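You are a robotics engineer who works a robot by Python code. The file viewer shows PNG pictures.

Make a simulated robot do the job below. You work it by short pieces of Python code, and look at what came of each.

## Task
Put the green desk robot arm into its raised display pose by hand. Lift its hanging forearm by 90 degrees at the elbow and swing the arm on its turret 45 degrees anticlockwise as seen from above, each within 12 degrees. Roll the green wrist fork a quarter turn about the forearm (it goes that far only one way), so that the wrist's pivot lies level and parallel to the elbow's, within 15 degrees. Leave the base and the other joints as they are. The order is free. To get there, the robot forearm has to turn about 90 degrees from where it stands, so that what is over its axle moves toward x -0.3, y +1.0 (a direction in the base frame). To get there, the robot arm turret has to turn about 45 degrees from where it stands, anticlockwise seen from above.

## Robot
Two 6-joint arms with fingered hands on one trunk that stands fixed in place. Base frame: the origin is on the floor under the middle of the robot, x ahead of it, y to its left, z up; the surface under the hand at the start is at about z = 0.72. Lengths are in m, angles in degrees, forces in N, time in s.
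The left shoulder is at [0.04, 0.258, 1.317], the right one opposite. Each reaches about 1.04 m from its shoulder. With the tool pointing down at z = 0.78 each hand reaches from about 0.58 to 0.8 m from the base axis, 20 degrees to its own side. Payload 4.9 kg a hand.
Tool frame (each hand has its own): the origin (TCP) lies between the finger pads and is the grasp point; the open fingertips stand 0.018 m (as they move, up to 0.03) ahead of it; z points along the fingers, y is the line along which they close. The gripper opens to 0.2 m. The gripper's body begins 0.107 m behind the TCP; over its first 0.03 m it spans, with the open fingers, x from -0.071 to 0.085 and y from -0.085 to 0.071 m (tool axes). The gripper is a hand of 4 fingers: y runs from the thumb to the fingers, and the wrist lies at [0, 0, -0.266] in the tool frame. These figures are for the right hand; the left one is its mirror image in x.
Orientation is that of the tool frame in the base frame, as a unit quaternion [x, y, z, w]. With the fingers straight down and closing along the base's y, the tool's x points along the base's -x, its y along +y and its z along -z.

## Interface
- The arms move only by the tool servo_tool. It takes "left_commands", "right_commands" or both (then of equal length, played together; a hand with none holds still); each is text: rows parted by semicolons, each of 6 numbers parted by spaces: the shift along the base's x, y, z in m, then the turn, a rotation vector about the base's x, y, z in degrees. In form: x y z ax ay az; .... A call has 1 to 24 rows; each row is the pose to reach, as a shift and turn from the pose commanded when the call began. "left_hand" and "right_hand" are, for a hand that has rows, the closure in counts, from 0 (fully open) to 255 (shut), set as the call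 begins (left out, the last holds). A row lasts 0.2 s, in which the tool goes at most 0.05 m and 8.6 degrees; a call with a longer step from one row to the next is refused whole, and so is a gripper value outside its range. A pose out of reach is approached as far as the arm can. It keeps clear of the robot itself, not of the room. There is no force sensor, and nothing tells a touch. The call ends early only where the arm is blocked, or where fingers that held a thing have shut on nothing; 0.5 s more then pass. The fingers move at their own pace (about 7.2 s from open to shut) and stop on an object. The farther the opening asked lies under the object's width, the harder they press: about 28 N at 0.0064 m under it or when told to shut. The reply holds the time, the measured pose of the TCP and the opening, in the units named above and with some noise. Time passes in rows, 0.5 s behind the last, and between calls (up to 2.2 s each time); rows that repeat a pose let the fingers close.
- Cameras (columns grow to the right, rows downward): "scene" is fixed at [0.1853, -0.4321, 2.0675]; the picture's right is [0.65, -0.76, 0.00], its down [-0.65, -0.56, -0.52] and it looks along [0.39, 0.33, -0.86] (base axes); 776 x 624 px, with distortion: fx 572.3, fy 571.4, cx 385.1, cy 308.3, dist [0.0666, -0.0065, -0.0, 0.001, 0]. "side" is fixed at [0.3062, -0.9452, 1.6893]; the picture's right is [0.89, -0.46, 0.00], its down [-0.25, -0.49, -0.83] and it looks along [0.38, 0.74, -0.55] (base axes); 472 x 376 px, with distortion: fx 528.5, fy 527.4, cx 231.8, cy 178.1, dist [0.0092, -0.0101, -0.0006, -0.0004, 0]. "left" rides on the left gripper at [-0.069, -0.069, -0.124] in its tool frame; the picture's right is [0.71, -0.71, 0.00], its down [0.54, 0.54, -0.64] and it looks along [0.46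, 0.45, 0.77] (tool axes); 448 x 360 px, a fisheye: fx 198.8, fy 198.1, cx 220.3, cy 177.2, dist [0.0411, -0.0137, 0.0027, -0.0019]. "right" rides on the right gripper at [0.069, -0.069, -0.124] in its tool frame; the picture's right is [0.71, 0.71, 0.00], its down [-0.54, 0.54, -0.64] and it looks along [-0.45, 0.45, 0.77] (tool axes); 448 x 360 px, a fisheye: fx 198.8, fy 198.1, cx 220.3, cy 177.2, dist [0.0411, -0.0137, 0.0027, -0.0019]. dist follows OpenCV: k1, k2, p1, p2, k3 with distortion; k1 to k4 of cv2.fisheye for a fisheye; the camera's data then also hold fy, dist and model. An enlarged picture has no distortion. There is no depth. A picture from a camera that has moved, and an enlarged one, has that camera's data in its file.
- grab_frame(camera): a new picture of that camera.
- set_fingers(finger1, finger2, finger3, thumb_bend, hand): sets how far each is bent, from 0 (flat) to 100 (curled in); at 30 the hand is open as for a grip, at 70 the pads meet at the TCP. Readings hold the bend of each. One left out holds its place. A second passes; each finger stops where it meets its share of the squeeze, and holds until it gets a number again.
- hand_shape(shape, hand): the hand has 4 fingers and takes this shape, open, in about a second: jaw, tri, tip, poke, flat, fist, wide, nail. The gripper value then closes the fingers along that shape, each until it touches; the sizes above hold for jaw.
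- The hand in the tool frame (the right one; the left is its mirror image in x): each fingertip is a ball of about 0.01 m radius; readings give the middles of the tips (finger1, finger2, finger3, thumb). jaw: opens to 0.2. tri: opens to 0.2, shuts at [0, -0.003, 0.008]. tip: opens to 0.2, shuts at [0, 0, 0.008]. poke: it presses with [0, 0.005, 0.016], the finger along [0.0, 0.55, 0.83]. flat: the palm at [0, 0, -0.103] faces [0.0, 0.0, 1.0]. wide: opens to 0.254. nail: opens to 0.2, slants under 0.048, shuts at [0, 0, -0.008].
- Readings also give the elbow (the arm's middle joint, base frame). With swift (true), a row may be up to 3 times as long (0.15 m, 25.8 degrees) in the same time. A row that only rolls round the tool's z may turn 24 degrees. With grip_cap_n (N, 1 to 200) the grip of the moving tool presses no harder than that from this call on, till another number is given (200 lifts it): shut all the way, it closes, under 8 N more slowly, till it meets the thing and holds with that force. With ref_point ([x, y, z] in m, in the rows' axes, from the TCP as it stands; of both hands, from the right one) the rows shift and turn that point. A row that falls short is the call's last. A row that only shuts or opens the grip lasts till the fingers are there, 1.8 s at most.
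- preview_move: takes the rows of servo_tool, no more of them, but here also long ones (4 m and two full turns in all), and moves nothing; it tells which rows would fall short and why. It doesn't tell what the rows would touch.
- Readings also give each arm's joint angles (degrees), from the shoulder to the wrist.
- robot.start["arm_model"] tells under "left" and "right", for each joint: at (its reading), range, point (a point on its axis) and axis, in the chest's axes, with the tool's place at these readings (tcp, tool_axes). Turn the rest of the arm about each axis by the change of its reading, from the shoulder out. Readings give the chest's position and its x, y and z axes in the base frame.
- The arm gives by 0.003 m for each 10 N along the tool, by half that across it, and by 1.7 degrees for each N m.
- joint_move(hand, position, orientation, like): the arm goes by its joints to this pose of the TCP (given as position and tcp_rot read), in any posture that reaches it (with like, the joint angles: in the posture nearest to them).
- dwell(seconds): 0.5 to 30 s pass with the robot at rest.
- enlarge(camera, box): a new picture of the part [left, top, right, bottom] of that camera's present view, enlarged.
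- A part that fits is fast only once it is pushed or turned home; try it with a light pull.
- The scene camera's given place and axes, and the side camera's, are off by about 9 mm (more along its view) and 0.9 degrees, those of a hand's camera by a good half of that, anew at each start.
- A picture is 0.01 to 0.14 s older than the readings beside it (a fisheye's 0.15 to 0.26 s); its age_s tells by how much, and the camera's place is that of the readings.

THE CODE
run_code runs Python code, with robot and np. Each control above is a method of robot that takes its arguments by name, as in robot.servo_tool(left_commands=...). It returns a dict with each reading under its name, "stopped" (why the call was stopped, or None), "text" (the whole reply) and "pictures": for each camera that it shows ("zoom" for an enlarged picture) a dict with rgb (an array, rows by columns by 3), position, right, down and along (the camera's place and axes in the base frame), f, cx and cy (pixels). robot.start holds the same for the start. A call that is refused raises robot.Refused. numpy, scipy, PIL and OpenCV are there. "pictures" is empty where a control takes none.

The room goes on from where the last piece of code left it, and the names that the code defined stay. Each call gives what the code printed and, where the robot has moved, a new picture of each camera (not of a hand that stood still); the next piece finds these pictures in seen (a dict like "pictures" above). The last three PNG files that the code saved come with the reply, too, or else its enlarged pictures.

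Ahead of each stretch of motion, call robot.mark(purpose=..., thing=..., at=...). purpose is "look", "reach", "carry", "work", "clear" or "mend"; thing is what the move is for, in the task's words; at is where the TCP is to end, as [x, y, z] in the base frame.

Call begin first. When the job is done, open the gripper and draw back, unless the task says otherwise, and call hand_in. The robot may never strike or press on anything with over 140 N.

Request:
begin()

```text
The code runs in /workdir/runs/start0.
clock: 0.0
left_position: [0.3276, 0.3636, 1.2905]
left_tcp_rot: [0.0, 1.0, 0.0, 0.0]
left_finger_gap: 0.1999
left_shape: jaw
left_bend: [30.0, 30.0, 30.0, 30.0]
left_fingertips: [[-0.1093, 0.0, 0.0079], [0.0003, 0.1101, 0.0083], [0.1108, -0.0003, 0.0082], [-0.0001, -0.1098, 0.0078]]
left_joint angles: [24.0, 133.7, 0.0, 129.4, -73.5, 102.7, -94.6]
left_elbow: [-0.0352, 0.5275, 1.5649]
right_position: [0.3878, -0.4412, 1.2908]
right_tcp_rot: [0.206, 0.978, 0.001, 0.0]
right_finger_gap: 0.1998
right_shape: jaw
right_bend: [30.0, 30.0, 30.0, 30.0]
right_fingertips: [[0.1094, -0.0001, 0.0073], [-0.0002, 0.1087, 0.0078], [-0.109, -0.0003, 0.008], [-0.0003, -0.1096, 0.008]]
right_joint angles: [17.1, 124.7, 0.0, 117.0, -87.7, 110.8, 99.8]
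right_elbow: [0.0113, -0.566, 1.5282]
chest position: [0.0004, 0.0007, 1.3172]
chest axes: [[1.0, 0.0, 0.0], [0.0, 1.0, 0.0], [0.0, 0.0, 1.0]]
at 0 s; pictures: scene, right, left, side
```

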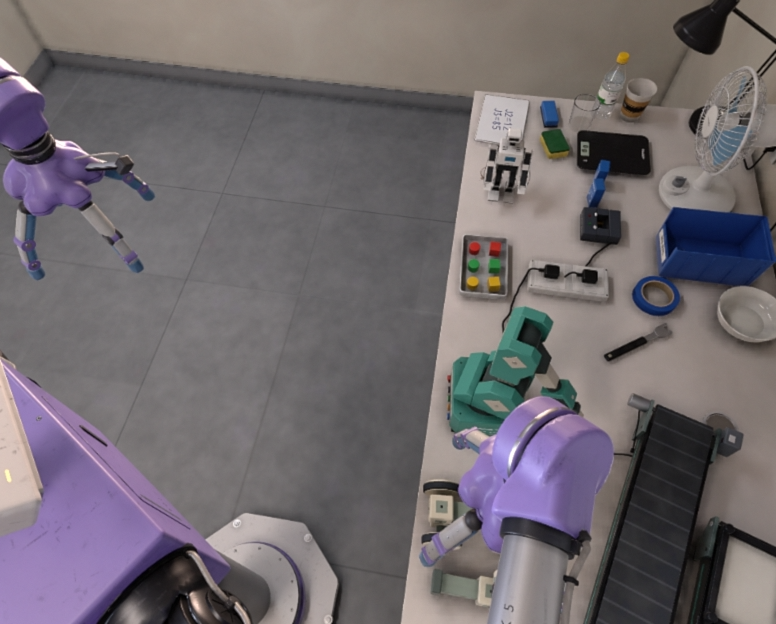

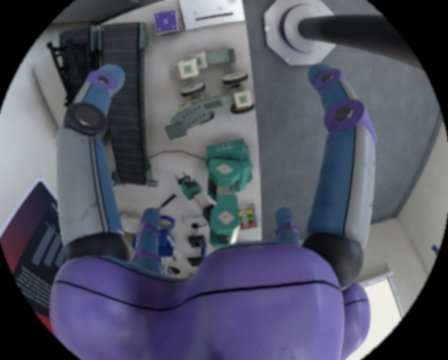

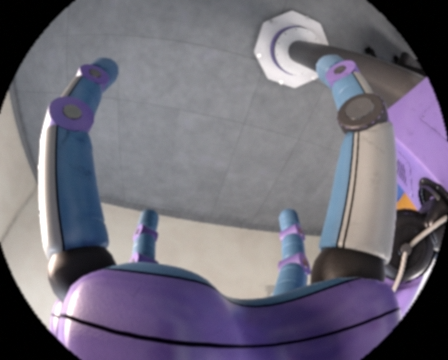

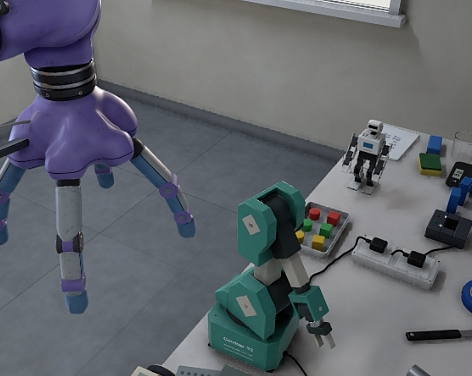

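```python
import json
print(robot.start.keys())
print(json.dumps(robot.start['arm_model'],default=str)[:4000])
for k,v in robot.start['pictures'].items():
    print(k,{a:b for a,b in v.items() if a!='rgb'})
z1=robot.enlarge(camera='side',box=[190,170,360,376])
z2=robot.enlarge(camera='scene',box=[430,290,600,460])
z3=robot.enlarge(camera='right',box=[160,130,280,250])
for z in (z1,z2,z3):
    print({a:(b if a!='rgb' else b.shape) for a,b in z['pictures']['zoom'].items()})
```

```text
dict_keys(['stopped', 'text', 'clock', 'left_position', 'left_tcp_rot', 'left_finger_gap', 'left_shape', 'left_bend', 'left_fingertips', 'left_joint angles', 'left_elbow', 'right_position', 'right_tcp_rot', 'right_finger_gap', 'right_shape', 'right_bend', 'right_fingertips', 'right_joint angles', 'right_elbow', 'chest position', 'chest axes', 'pictures', 'arm_model'])
{"left": {"at": [24.04, 133.66, 0.0, 129.39, -73.55, 102.73, -94.6], "range": [[-66.0, 170.0], [-23.0, 147.0], [0.0, 0.0], [2.0, 144.0], [-164.0, 164.0], [-164.0, 164.0], [-172.0, 172.0]], "point": [[0.04, 0.1816, 0.0], [0.04, 0.2581, 0.0], [0.0085, 0.3391, 0.0706], [-0.035, 0.5281, 0.2486], [0.0894, 0.4879, 0.2622], [0.3287, 0.3637, 0.2391], [0.3286, 0.3637, 0.1841]], "axis": [[0.0, -1.0, 0.0], [0.9133, 0.0, 0.4073], [0.0, 0.0, 0.0], [0.2947, 0.6904, -0.6607], [-0.8843, 0.4591, 0.0853], [-0.0692, 0.8633, 0.5], [0.0005, 0.0003, 1.0]], "slides": [false, false, false, false, false, false, false], "tcp": [0.3285, 0.3637, -0.0266], "tool_axes": [[-1.0, -0.0001, 0.0005], [-0.0001, 1.0, -0.0003], [-0.0005, -0.0003, -1.0]]}, "right": {"at": [17.14, 124.7, 0.0, 116.99, -87.72, 110.77, 99.82], "range": [[-66.0, 170.0], [-23.0, 147.0], [0.0, 0.0], [2.0, 144.0], [-164.0, 164.0], [-164.0, 164.0], [-172.0, 172.0]], "point": [[0.04, -0.1817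, 0.0], [0.04, -0.2581, 0.0], [0.0212, -0.3502, 0.0609], [0.0087, -0.5649, 0.2126], [0.1361, -0.5414, 0.2349], [0.3871, -0.4405, 0.2391], [0.3871, -0.4405, 0.1841]], "axis": [[0.0, -1.0, 0.0], [-0.9556, 0.0, -0.2947], [0.0, 0.0, 0.0], [-0.2423, 0.5692, 0.7857], [0.9277, 0.3731, 0.0157], [0.2097, 0.8402, -0.5001], [0.0, 0.0001, -1.0]], "slides": [false, false, false, false, false, false, false], "tcp": [0.3871, -0.4405, -0.0266], "tool_axes": [[-0.9147, 0.4041, 0.0], [0.4041, 0.9147, 0.0001], [0.0, 0.0001, -1.0]]}}
scene {'position': array([ 0.1853, -0.4321,  2.0675]), 'right': array([ 0.6498, -0.7601,  0.    ]), 'down': array([-0.6514, -0.5569, -0.5152]), 'along': array([ 0.3916,  0.3348, -0.8571]), 'f': 572.3, 'cx': 385.1, 'cy': 308.3, 'fy': 571.4, 'dist': array([ 0.0666, -0.0065, -0.    ,  0.001 ,  0.    ]), 'model': 'radial', 'age_s': 0.098}
right {'position': array([ 0.296 , -0.4763,  1.4141]), 'right': array([-3.607e-01,  9.327e-01, -5.000e-04]), 'down': array([0.7144, 0.2767, 0.6428]), 'along': array([ 0.5997,  0.2315, -0.7661]), 'f': 198.8, 'cx': 220.3, 'cy': 177.2, 'fy': 198.1, 'dist': array([ 0.0411, -0.0137,  0.0027, -0.0019]), 'model': 'fisheye', 'age_s': 0.247}
left {'position': array([0.3973, 0.2949, 1.4145]), 'right': array([-0.7083, -0.706 ,  0.0008]), 'down': array([-0.5405,  0.543 ,  0.6426]), 'along': array([-0.4541,  0.4548, -0.7661]), 'f': 198.8, 'cx': 220.3, 'cy': 177.2, 'fy': 198.1, 'dist': array([ 0.0411, -0.0137,  0.0027, -0.0019]), 'model': 'fisheye', 'age_s': 0.213}
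side {'position': array([ 0.3062, -0.9452,  1.6893]), 'right': array([ 0.8874, -0.4611,  0.    ]), 'down': array([-0.2549, -0.4906, -0.8333]), 'along': array([ 0.3842,  0.7394, -0.5529]), 'f': 528.5, 'cx': 231.8, 'cy': 178.1, 'fy': 527.4, 'dist': array([ 0.0092, -0.0101, -0.0006, -0.0004,  0.    ]), 'model': 'radial', 'age_s': 0.065}
{'position': array([ 0.3062, -0.9452,  1.6893]), 'right': array([ 0.8874, -0.4611,  0.    ]), 'down': array([-0.2549, -0.4906, -0.8333]), 'along': array([ 0.3842,  0.7394, -0.5529]), 'f': 963.5, 'cx': 157.1, 'cy': 14.7, 'age_s': 0.065, 'rgb': (376, 472, 3)}
{'position': array([ 0.1853, -0.4321,  2.0675]), 'right': array([ 0.6498, -0.7601,  0.    ]), 'down': array([-0.6514, -0.5569, -0.5152]), 'along': array([ 0.3916,  0.3348, -0.8571]), 'f': 2123.1, 'cx': -89.5, 'cy': 67.7, 'age_s': 0.098, 'rgb': (628, 776, 3)}
{'position': array([ 0.296 , -0.4763,  1.4141]), 'right': array([-3.607e-01,  9.327e-01, -5.000e-04]), 'down': array([0.7144, 0.2767, 0.6428]), 'along': array([ 0.5997,  0.2315, -0.7661]), 'f': 692.2, 'cx': 225.2, 'cy': 173.7, 'age_s': 0.247, 'rgb': (448, 448, 3)}
at 0 s; pictures: 002_zoom.png, 003_zoom.png, 004_zoom.png
```

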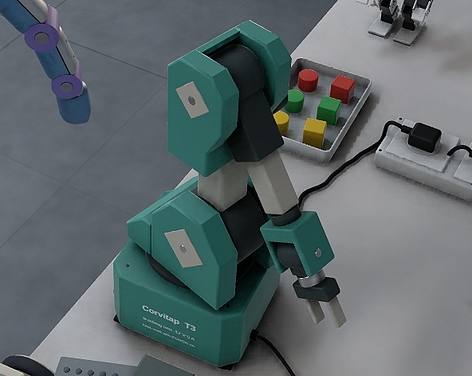

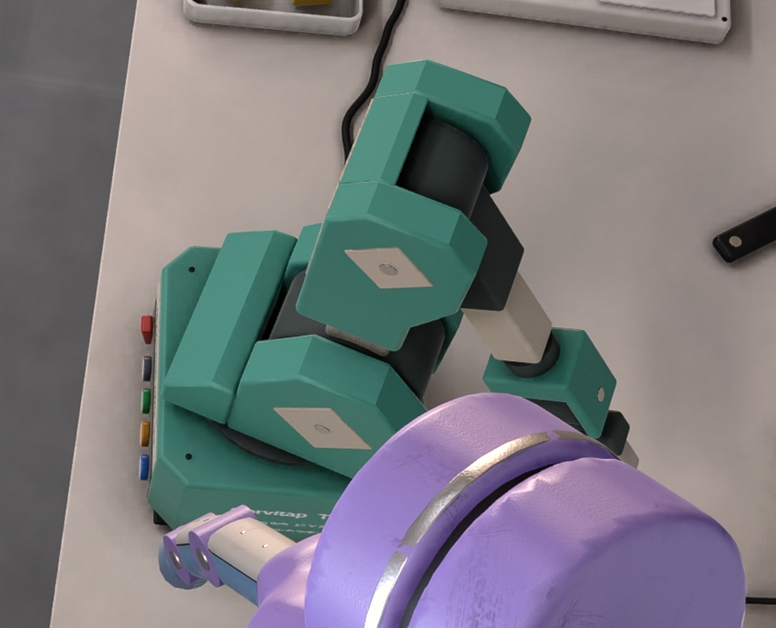

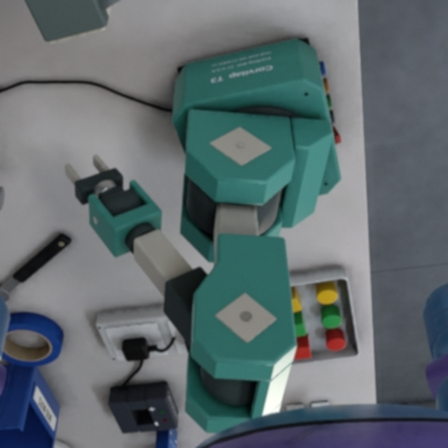

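```python
from PIL import Image
import cv2
def save(p,name,scale=1):
    im=Image.fromarray(p['rgb'].astype(np.uint8))
    if scale!=1: im=im.resize((int(im.width*scale),int(im.height*scale)),Image.LANCZOS)
    im.save(name)
def zoom(cam,box):
    return robot.enlarge(camera=cam,box=box)['pictures']['zoom']
Z1=z1['pictures']['zoom'];Z2=z2['pictures']['zoom'];Z3=z3['pictures']['zoom']
A=zoom('side',[262,266,372,354]); save(A,'a.png',2)
B=zoom('side',[215,175,335,271]); save(B,'b.png',2)
C=zoom('right',[165,160,225,220]); save(C,'c.png',2)
```

```text
at 0 s; pictures: a.png, b.png, c.png
```

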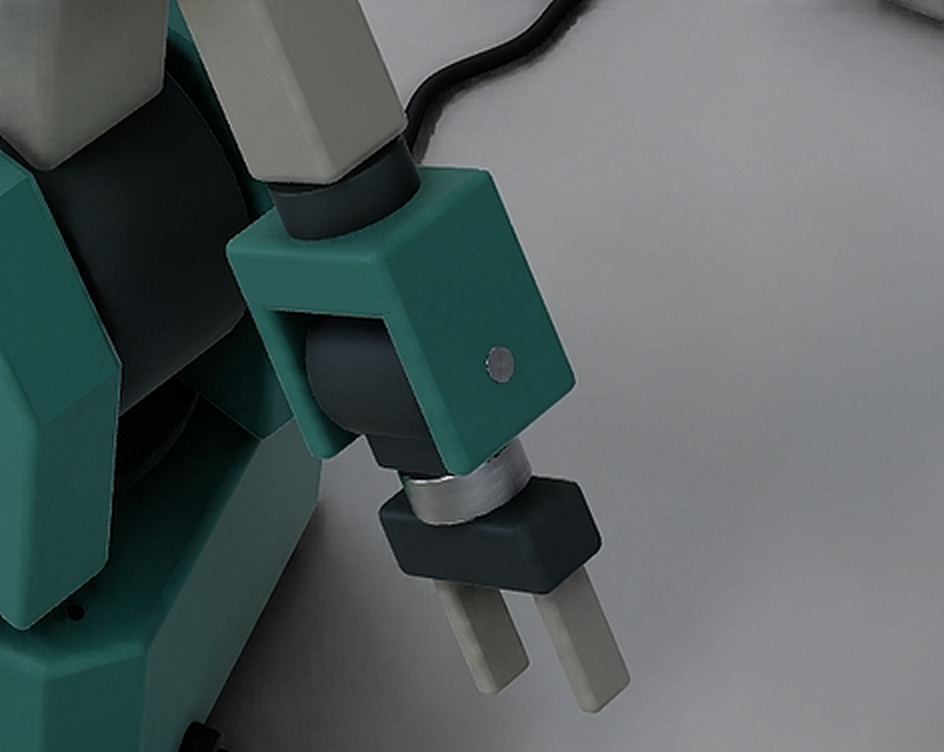

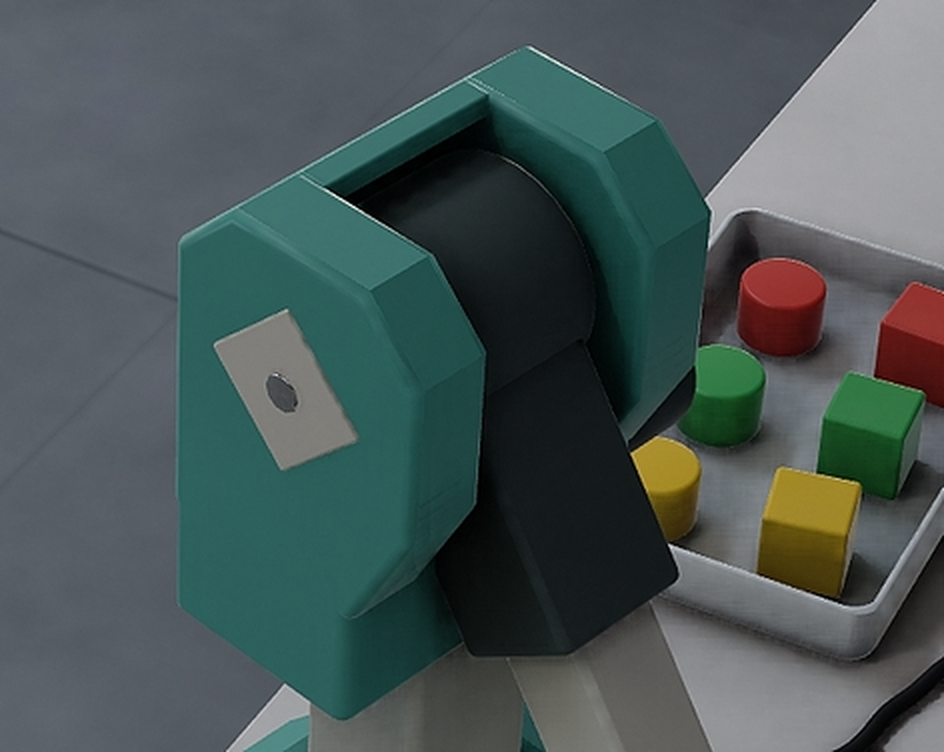

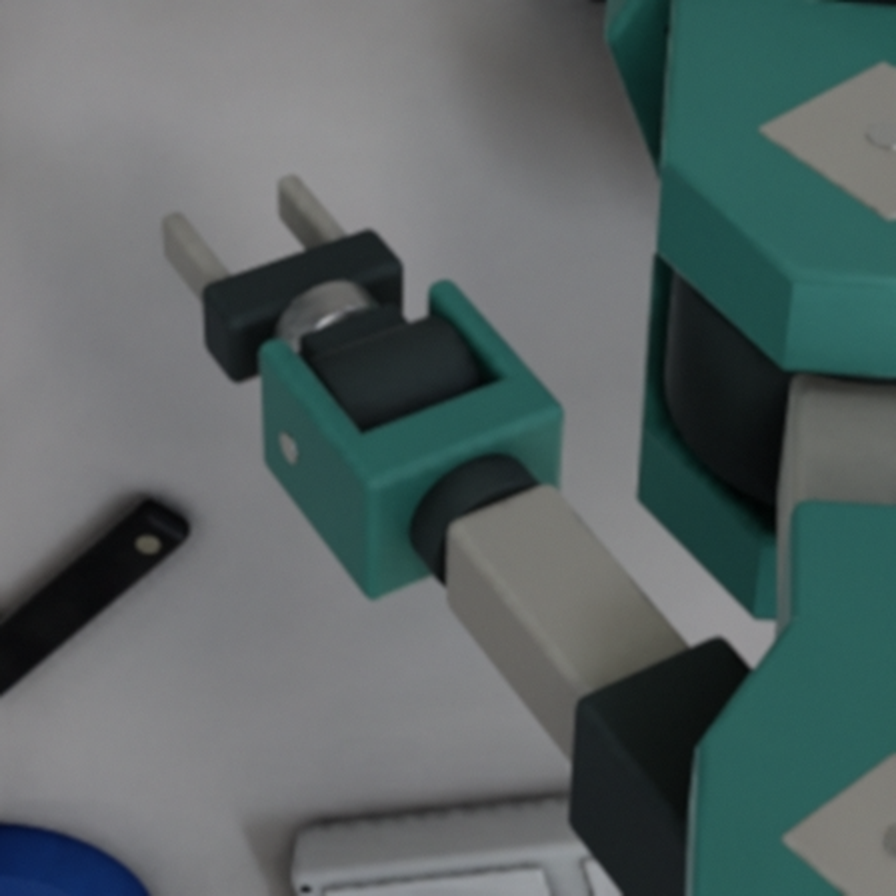

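```python
def ray(p,uv):
    u,v=uv
    if 'dist' in p:
        K=np.array([[p['f'],0,p['cx']],[0,p['fy'],p['cy']],[0,0,1.]])
        pt=np.array([[[u,v]]],float)
        if p['model']=='fisheye': x,y=cv2.fisheye.undistortPoints(pt,K,np.array(p['dist'],float))[0,0]
        else: x,y=cv2.undistortPoints(pt,K,np.array(p['dist'],float))[0,0]
    else:
        x=(u-p['cx'])/p['f'];y=(v-p['cy'])/p['f']
    d=p['along']+x*p['right']+y*p['down']
    return np.array(p['position'],float),d/np.linalg.norm(d)
def tri(obs):
    M=np.zeros((3,3));b=np.zeros(3);rs=[ray(p,uv) for p,uv in obs]
    for o,d in rs:
        P=np.eye(3)-np.outer(d,d);M+=P;b+=P@o
    X=np.linalg.solve(M,b)
    return X,[round(float(np.linalg.norm(np.cross(X-o,d))),4) for o,d in rs]
np.set_printoptions(precision=4,suppress=True)
print('elbow',tri([(Z1,(192,102)),(Z2,(388,269)),(Z3,(245,316))]))
print('sh',tri([(Z1,(183,248)),(Z2,(322,428)),(Z3,(241,146))]))
print('wr',tri([(Z1,(318,253)),(Z2,(601,395)),(Z3,(94,220))]))
D=zoom('side',[195,270,325,374]); save(D,'d.png',2)
E=zoom('right',[195,130,265,200]); save(E,'e.png',2)
F=zoom('right',[195,180,265,250]); save(F,'f.png',2)
```

```text
elbow (array([ 0.6827, -0.3107,  1.094 ]), [0.008, 0.0128, 0.0101])
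sh (array([ 0.6717, -0.3162,  0.903 ]), [0.0065, 0.0142, 0.0104])
wr (array([ 0.7664, -0.4267,  0.9536]), [0.0079, 0.015, 0.0106])
at 0 s; pictures: d.png, e.png, f.png
```

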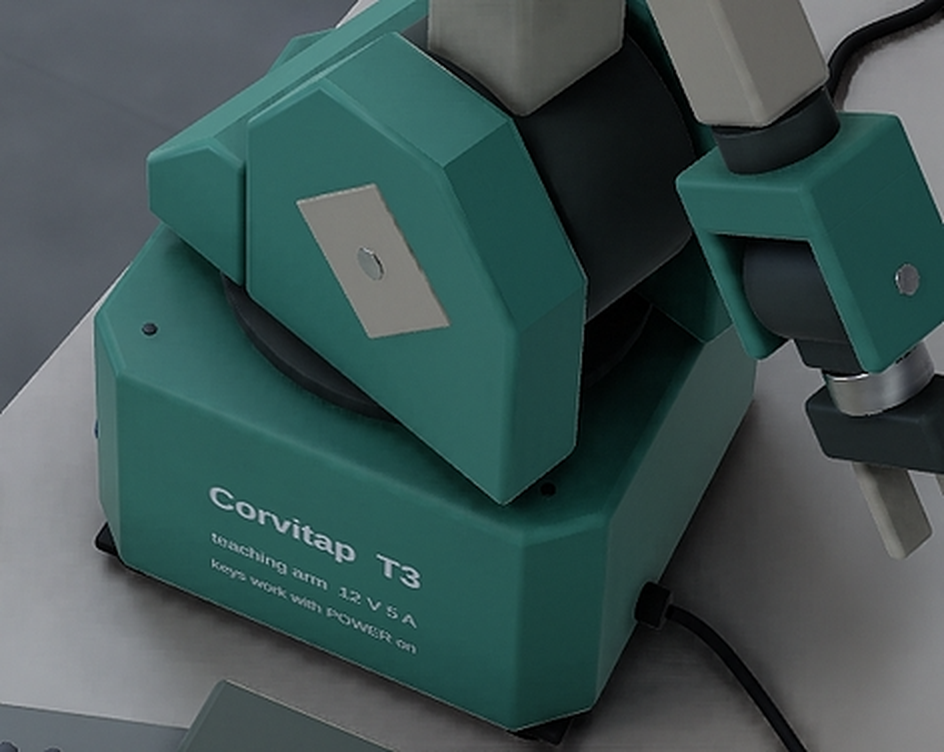

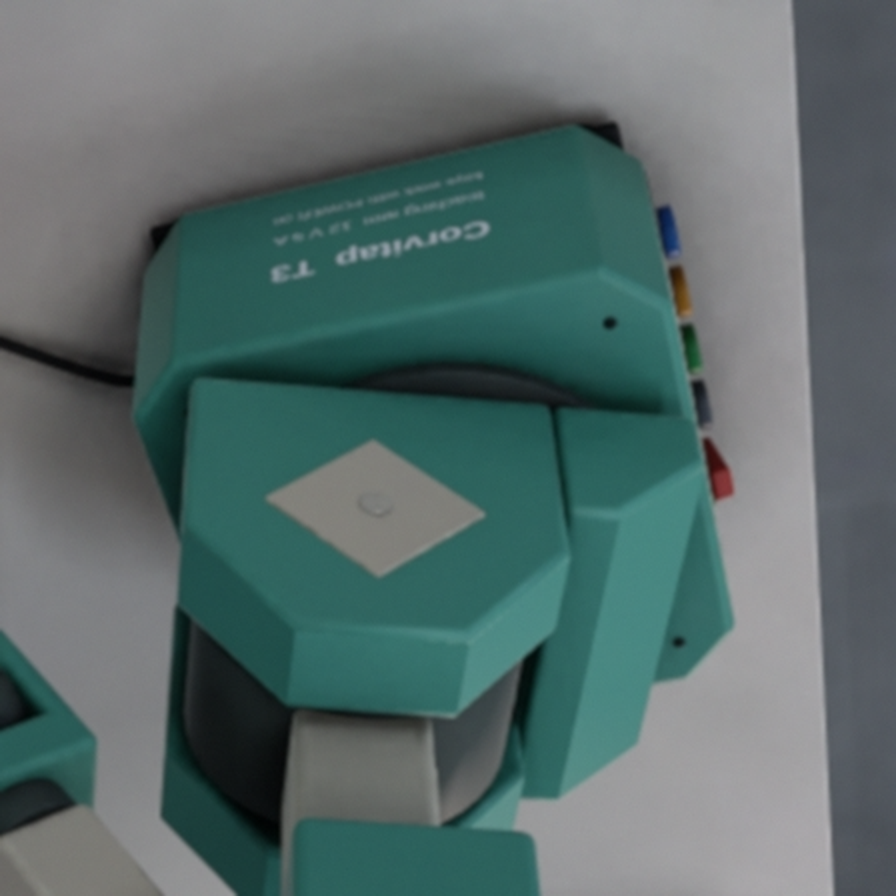

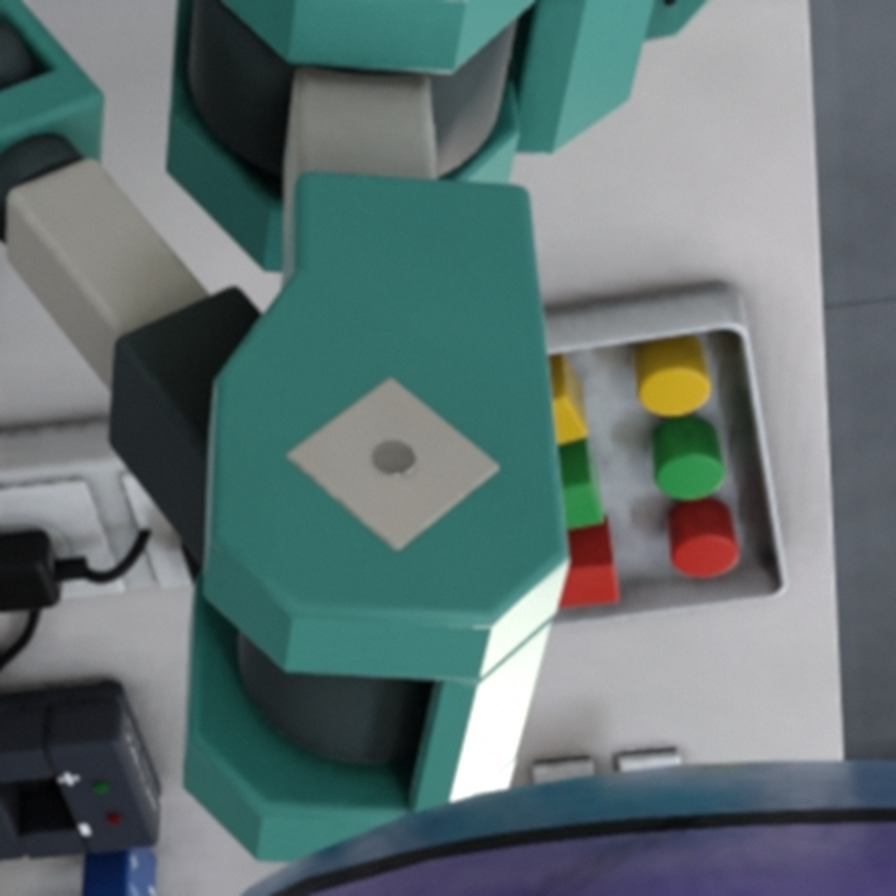

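```python
G=zoom('scene',[470,298,600,402]); save(G,'g.png',1.5)
H=zoom('scene',[450,215,630,360]); save(H,'h.png',1.5)
I=zoom('side',[285,180,465,324]); save(I,'i.png',2.5)
for z in (A,B,C,D,E,F,G,H,I): print(z['rgb'].shape,z['f'],z['cx'],z['cy'],z['along'])
```

```text
(376, 472, 3) 2256.0 -127.7 -376.0 [ 0.3842  0.7394 -0.5529]
(376, 472, 3) 2067.2 67.0 12.2 [ 0.3842  0.7394 -0.5529]
(448, 448, 3) 1429.6 412.7 127.6 [ 0.5997  0.2315 -0.7661]
(376, 472, 3) 1909.0 134.1 -332.7 [ 0.3842  0.7394 -0.5529]
(448, 448, 3) 1231.5 161.0 303.2 [ 0.5997  0.2315 -0.7661]
(448, 448, 3) 1195.8 161.2 -17.0 [ 0.5997  0.2315 -0.7661]
(628, 776, 3) 3464.3 -512.0 62.4 [ 0.3916  0.3348 -0.8571]
(628, 776, 3) 2483.2 -277.0 404.2 [ 0.3916  0.3348 -0.8571]
(376, 472, 3) 1377.7 -137.2 -5.0 [ 0.3842  0.7394 -0.5529]
at 0 s; pictures: g.png, h.png, i.png
```

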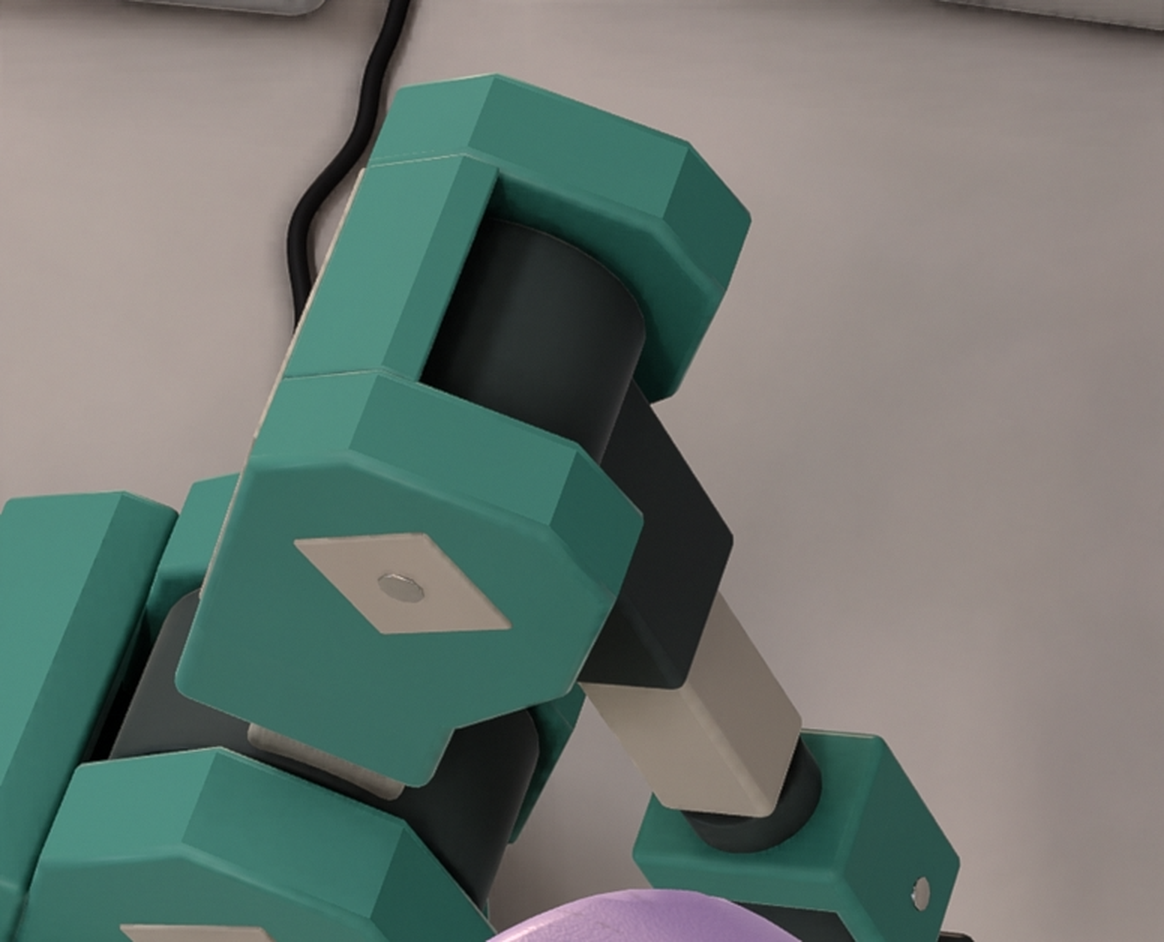

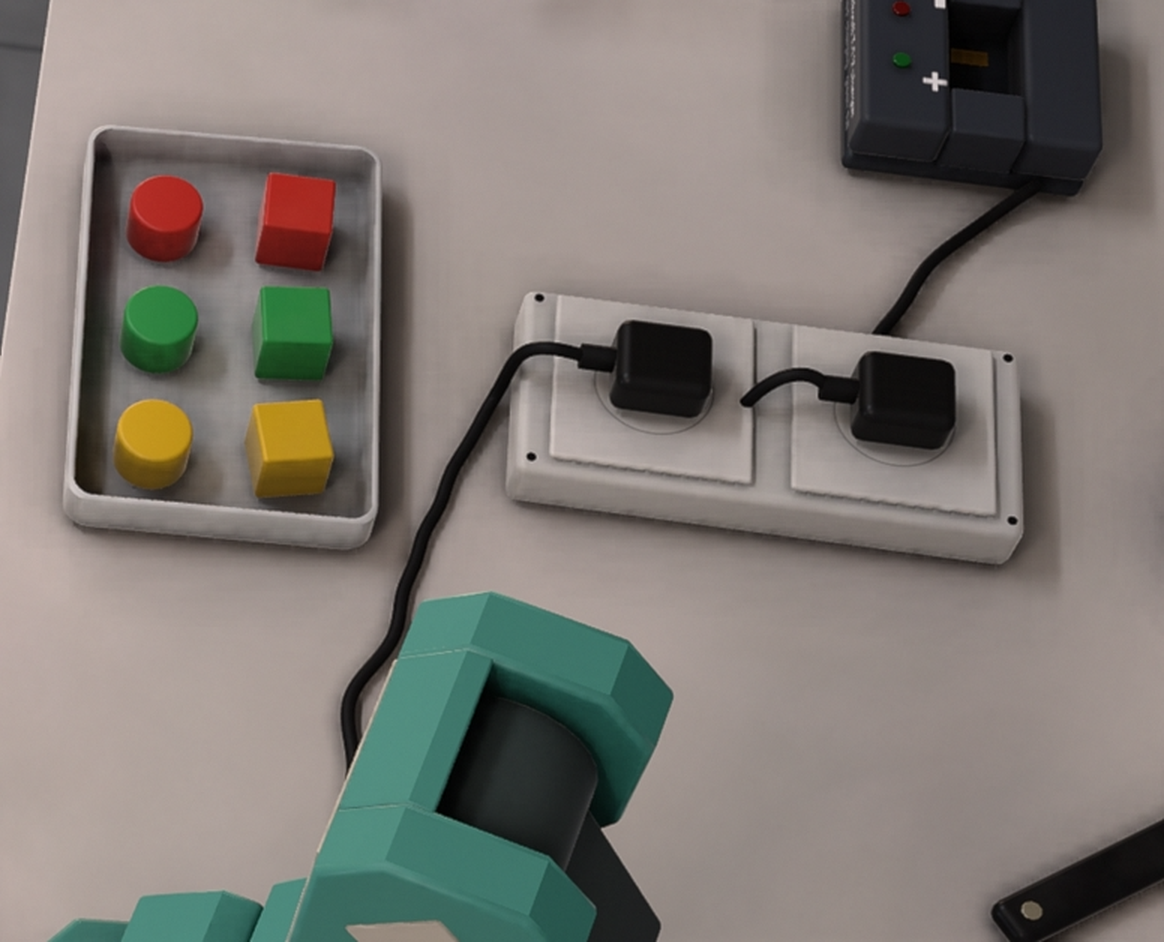

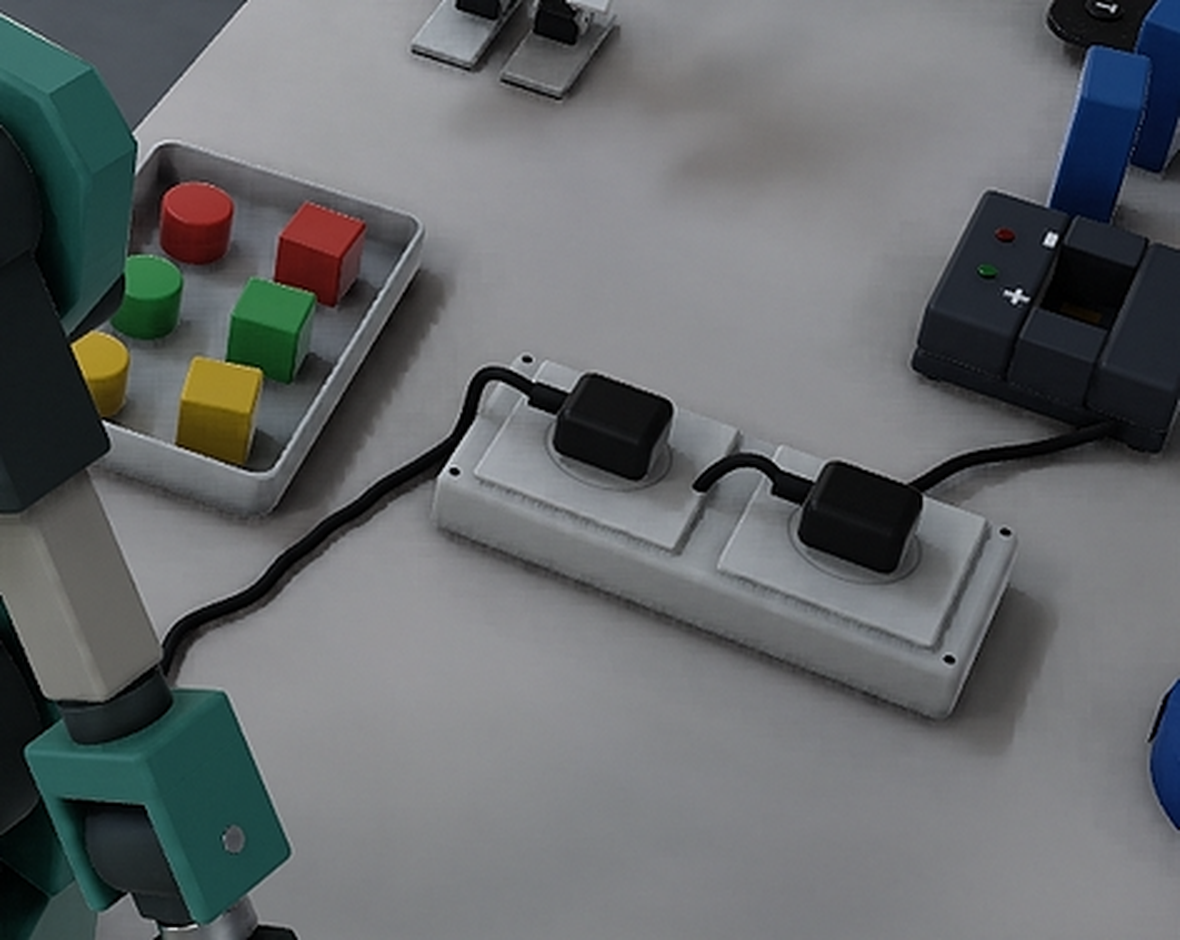

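```python
J=zoom('scene',[0,150,180,295]); save(J,'j.png',1.5)
K_=zoom('scene',[400,410,600,570]); save(K_,'k.png',1.5)
L=zoom('side',[0,150,215,322]); save(L,'l.png',2.5)
for z in (J,K_,L): print(z['rgb'].shape,z['f'],z['cx'],z['cy'],z['along'])
```

```text
(628, 776, 3) 2503.8 1652.9 685.1 [ 0.3916  0.3348 -0.8571]
(628, 776, 3) 2245.3 -57.2 -390.6 [ 0.3916  0.3348 -0.8571]
(376, 472, 3) 1154.1 506.9 61.4 [ 0.3842  0.7394 -0.5529]
at 0 s; pictures: j.png, k.png, l.png
```

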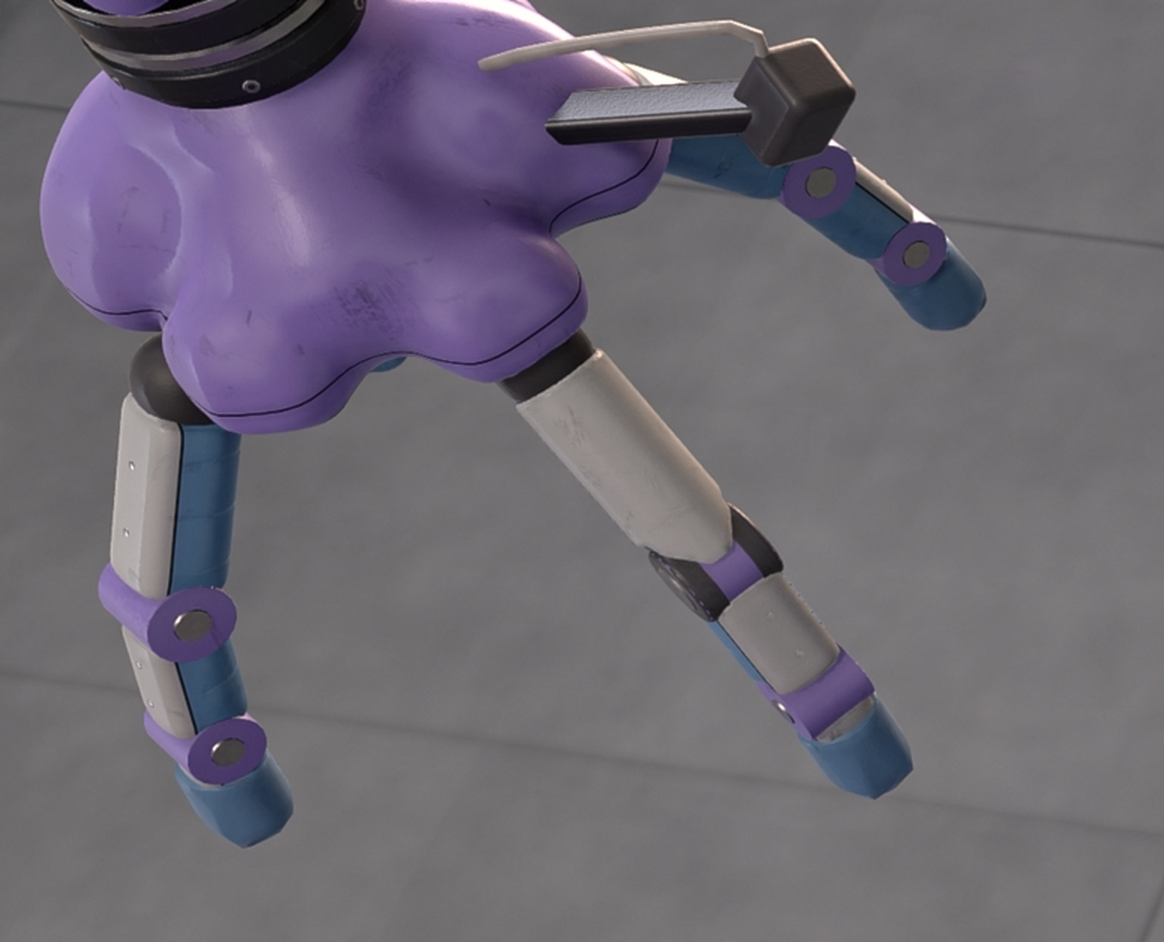

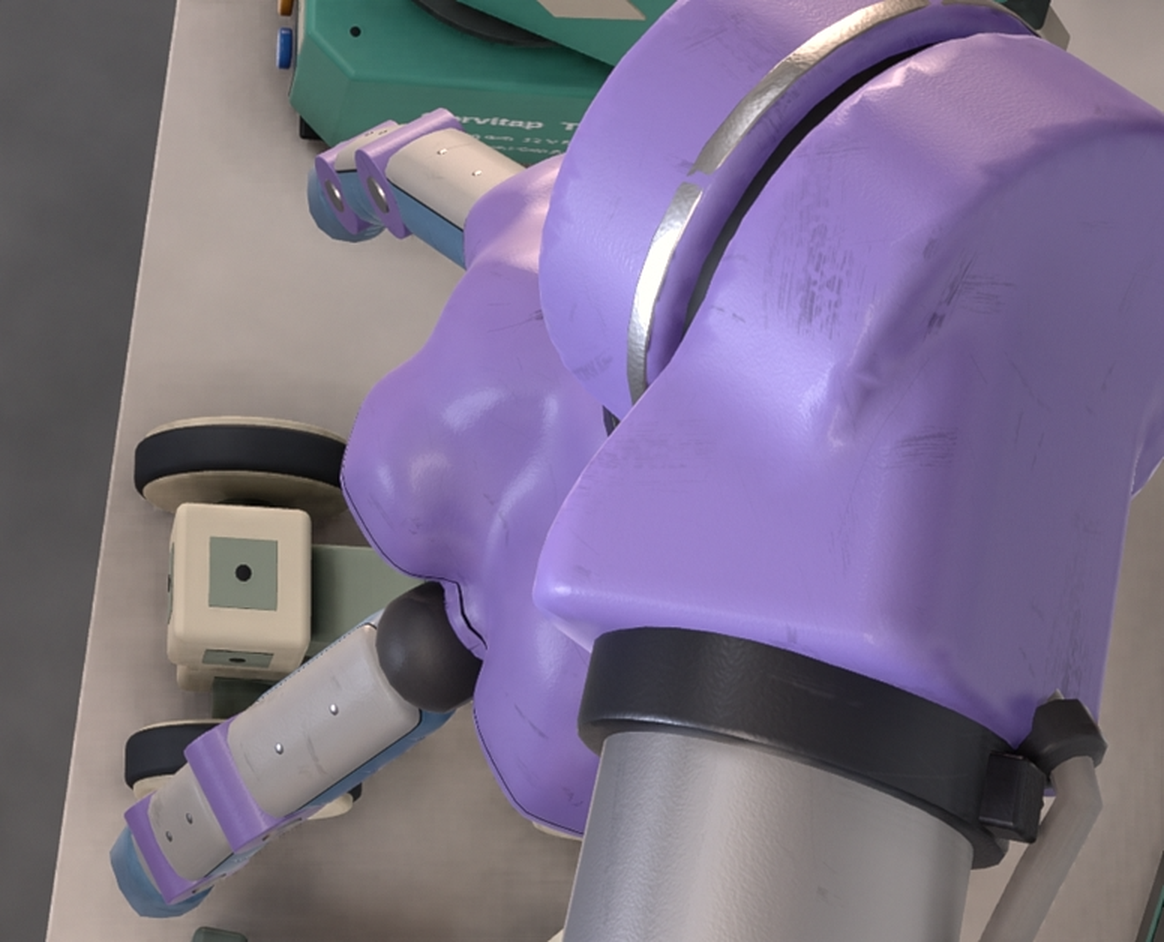

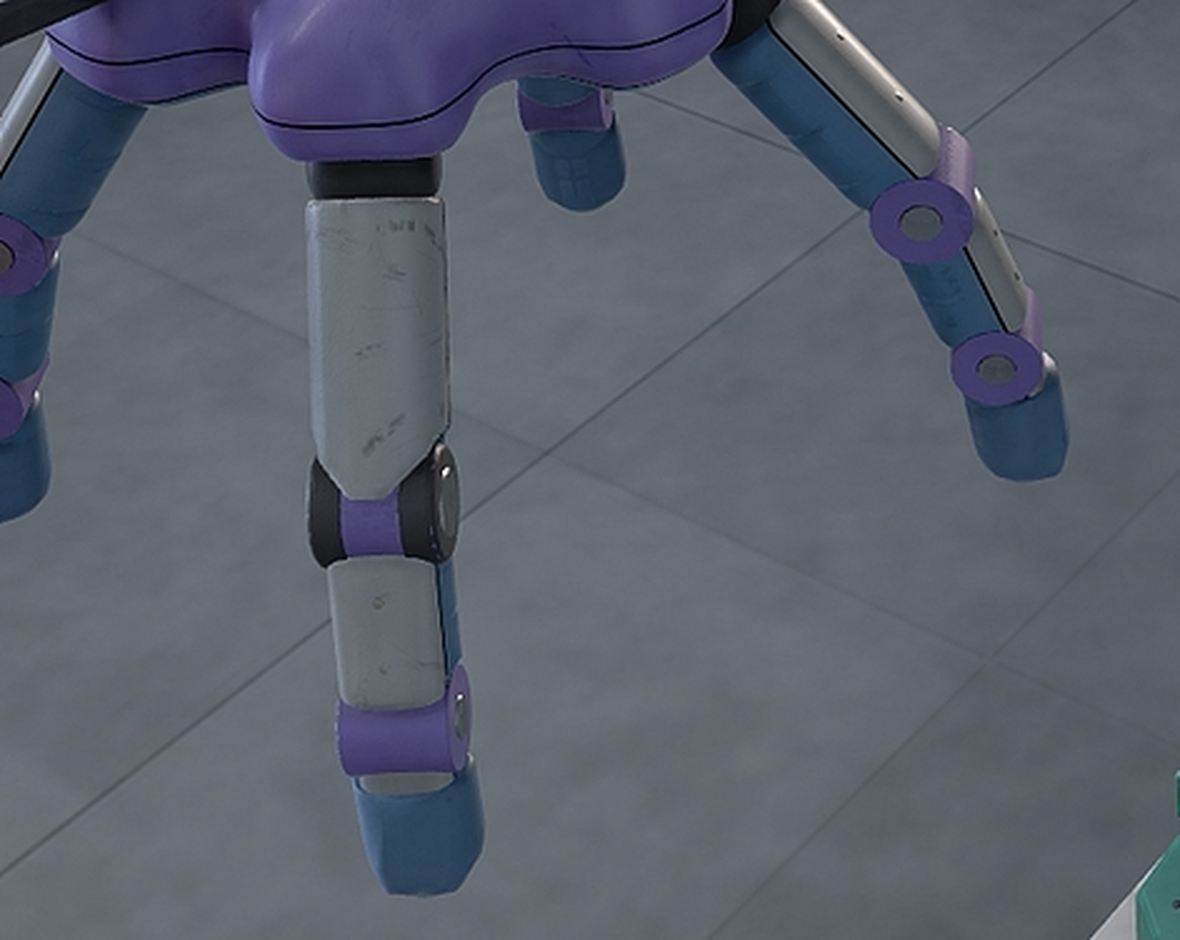

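```python
from scipy.spatial.transform import Rotation as Rot
def proj(p,X):
    X=np.atleast_2d(X)-p['position']
    c=np.stack([X@p['right'],X@p['down'],X@p['along']],1)
    if 'dist' in p:
        K=np.array([[p['f'],0,p['cx']],[0,p['fy'],p['cy']],[0,0,1.]])
        if p['model']=='fisheye':
            r=np.hypot(c[:,0],c[:,1]);th=np.arctan2(r,c[:,2]);k=p['dist']
            td=th*(1+k[0]*th**2+k[1]*th**4+k[2]*th**6+k[3]*th**8)
            return np.stack([p['cx']+p['f']*td*c[:,0]/r,p['cy']+p['fy']*td*c[:,1]/r],1)
        return cv2.projectPoints(c,np.zeros(3),np.zeros(3),K,np.array(p['dist'],float))[0][:,0]
    return np.stack([p['cx']+p['f']*c[:,0]/c[:,2],p['cy']+p['f']*c[:,1]/c[:,2]],1)
def tips(r,h):
    return Rot.from_quat(r[h+'_tcp_rot']).apply(np.array(r[h+'_fingertips']))+np.array(r[h+'_position'])
S=robot.start;P0=S['pictures']
print(proj(J,tips(S,'left'))*1.5);print(proj(K_,tips(S,'right'))*1.5);print(proj(L,tips(S,'right'))*2.5)
print(proj(P0['right'],tips(S,'right'))*3)
save(P0['right'],'r.png',3)
M_=zoom('right',[130,20,290,180]); save(M_,'m.png',2)
N_=zoom('scene',[560,330,776,624]); save(N_,'n.png',1)
```

```text
[[882.0396 294.2299]
 [309.4286 327.599 ]
 [174.0848 795.0285]
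 [798.3161 751.6411]]
[[ 100.0939  892.8316]
 [ 300.154   228.4322]
 [ 946.0762  447.4785]
 [ 812.7063 1160.6868]]
[[  19.5994  496.3662]
 [ 598.0923  195.0011]
 [1034.4422  458.308 ]
 [ 448.112   857.9725]]
[[995.8091 236.5805]
 [864.6778 664.608 ]
 [455.0486 663.4164]
 [324.0258 237.5708]]
at 0 s; pictures: r.png, m.png, n.png
```

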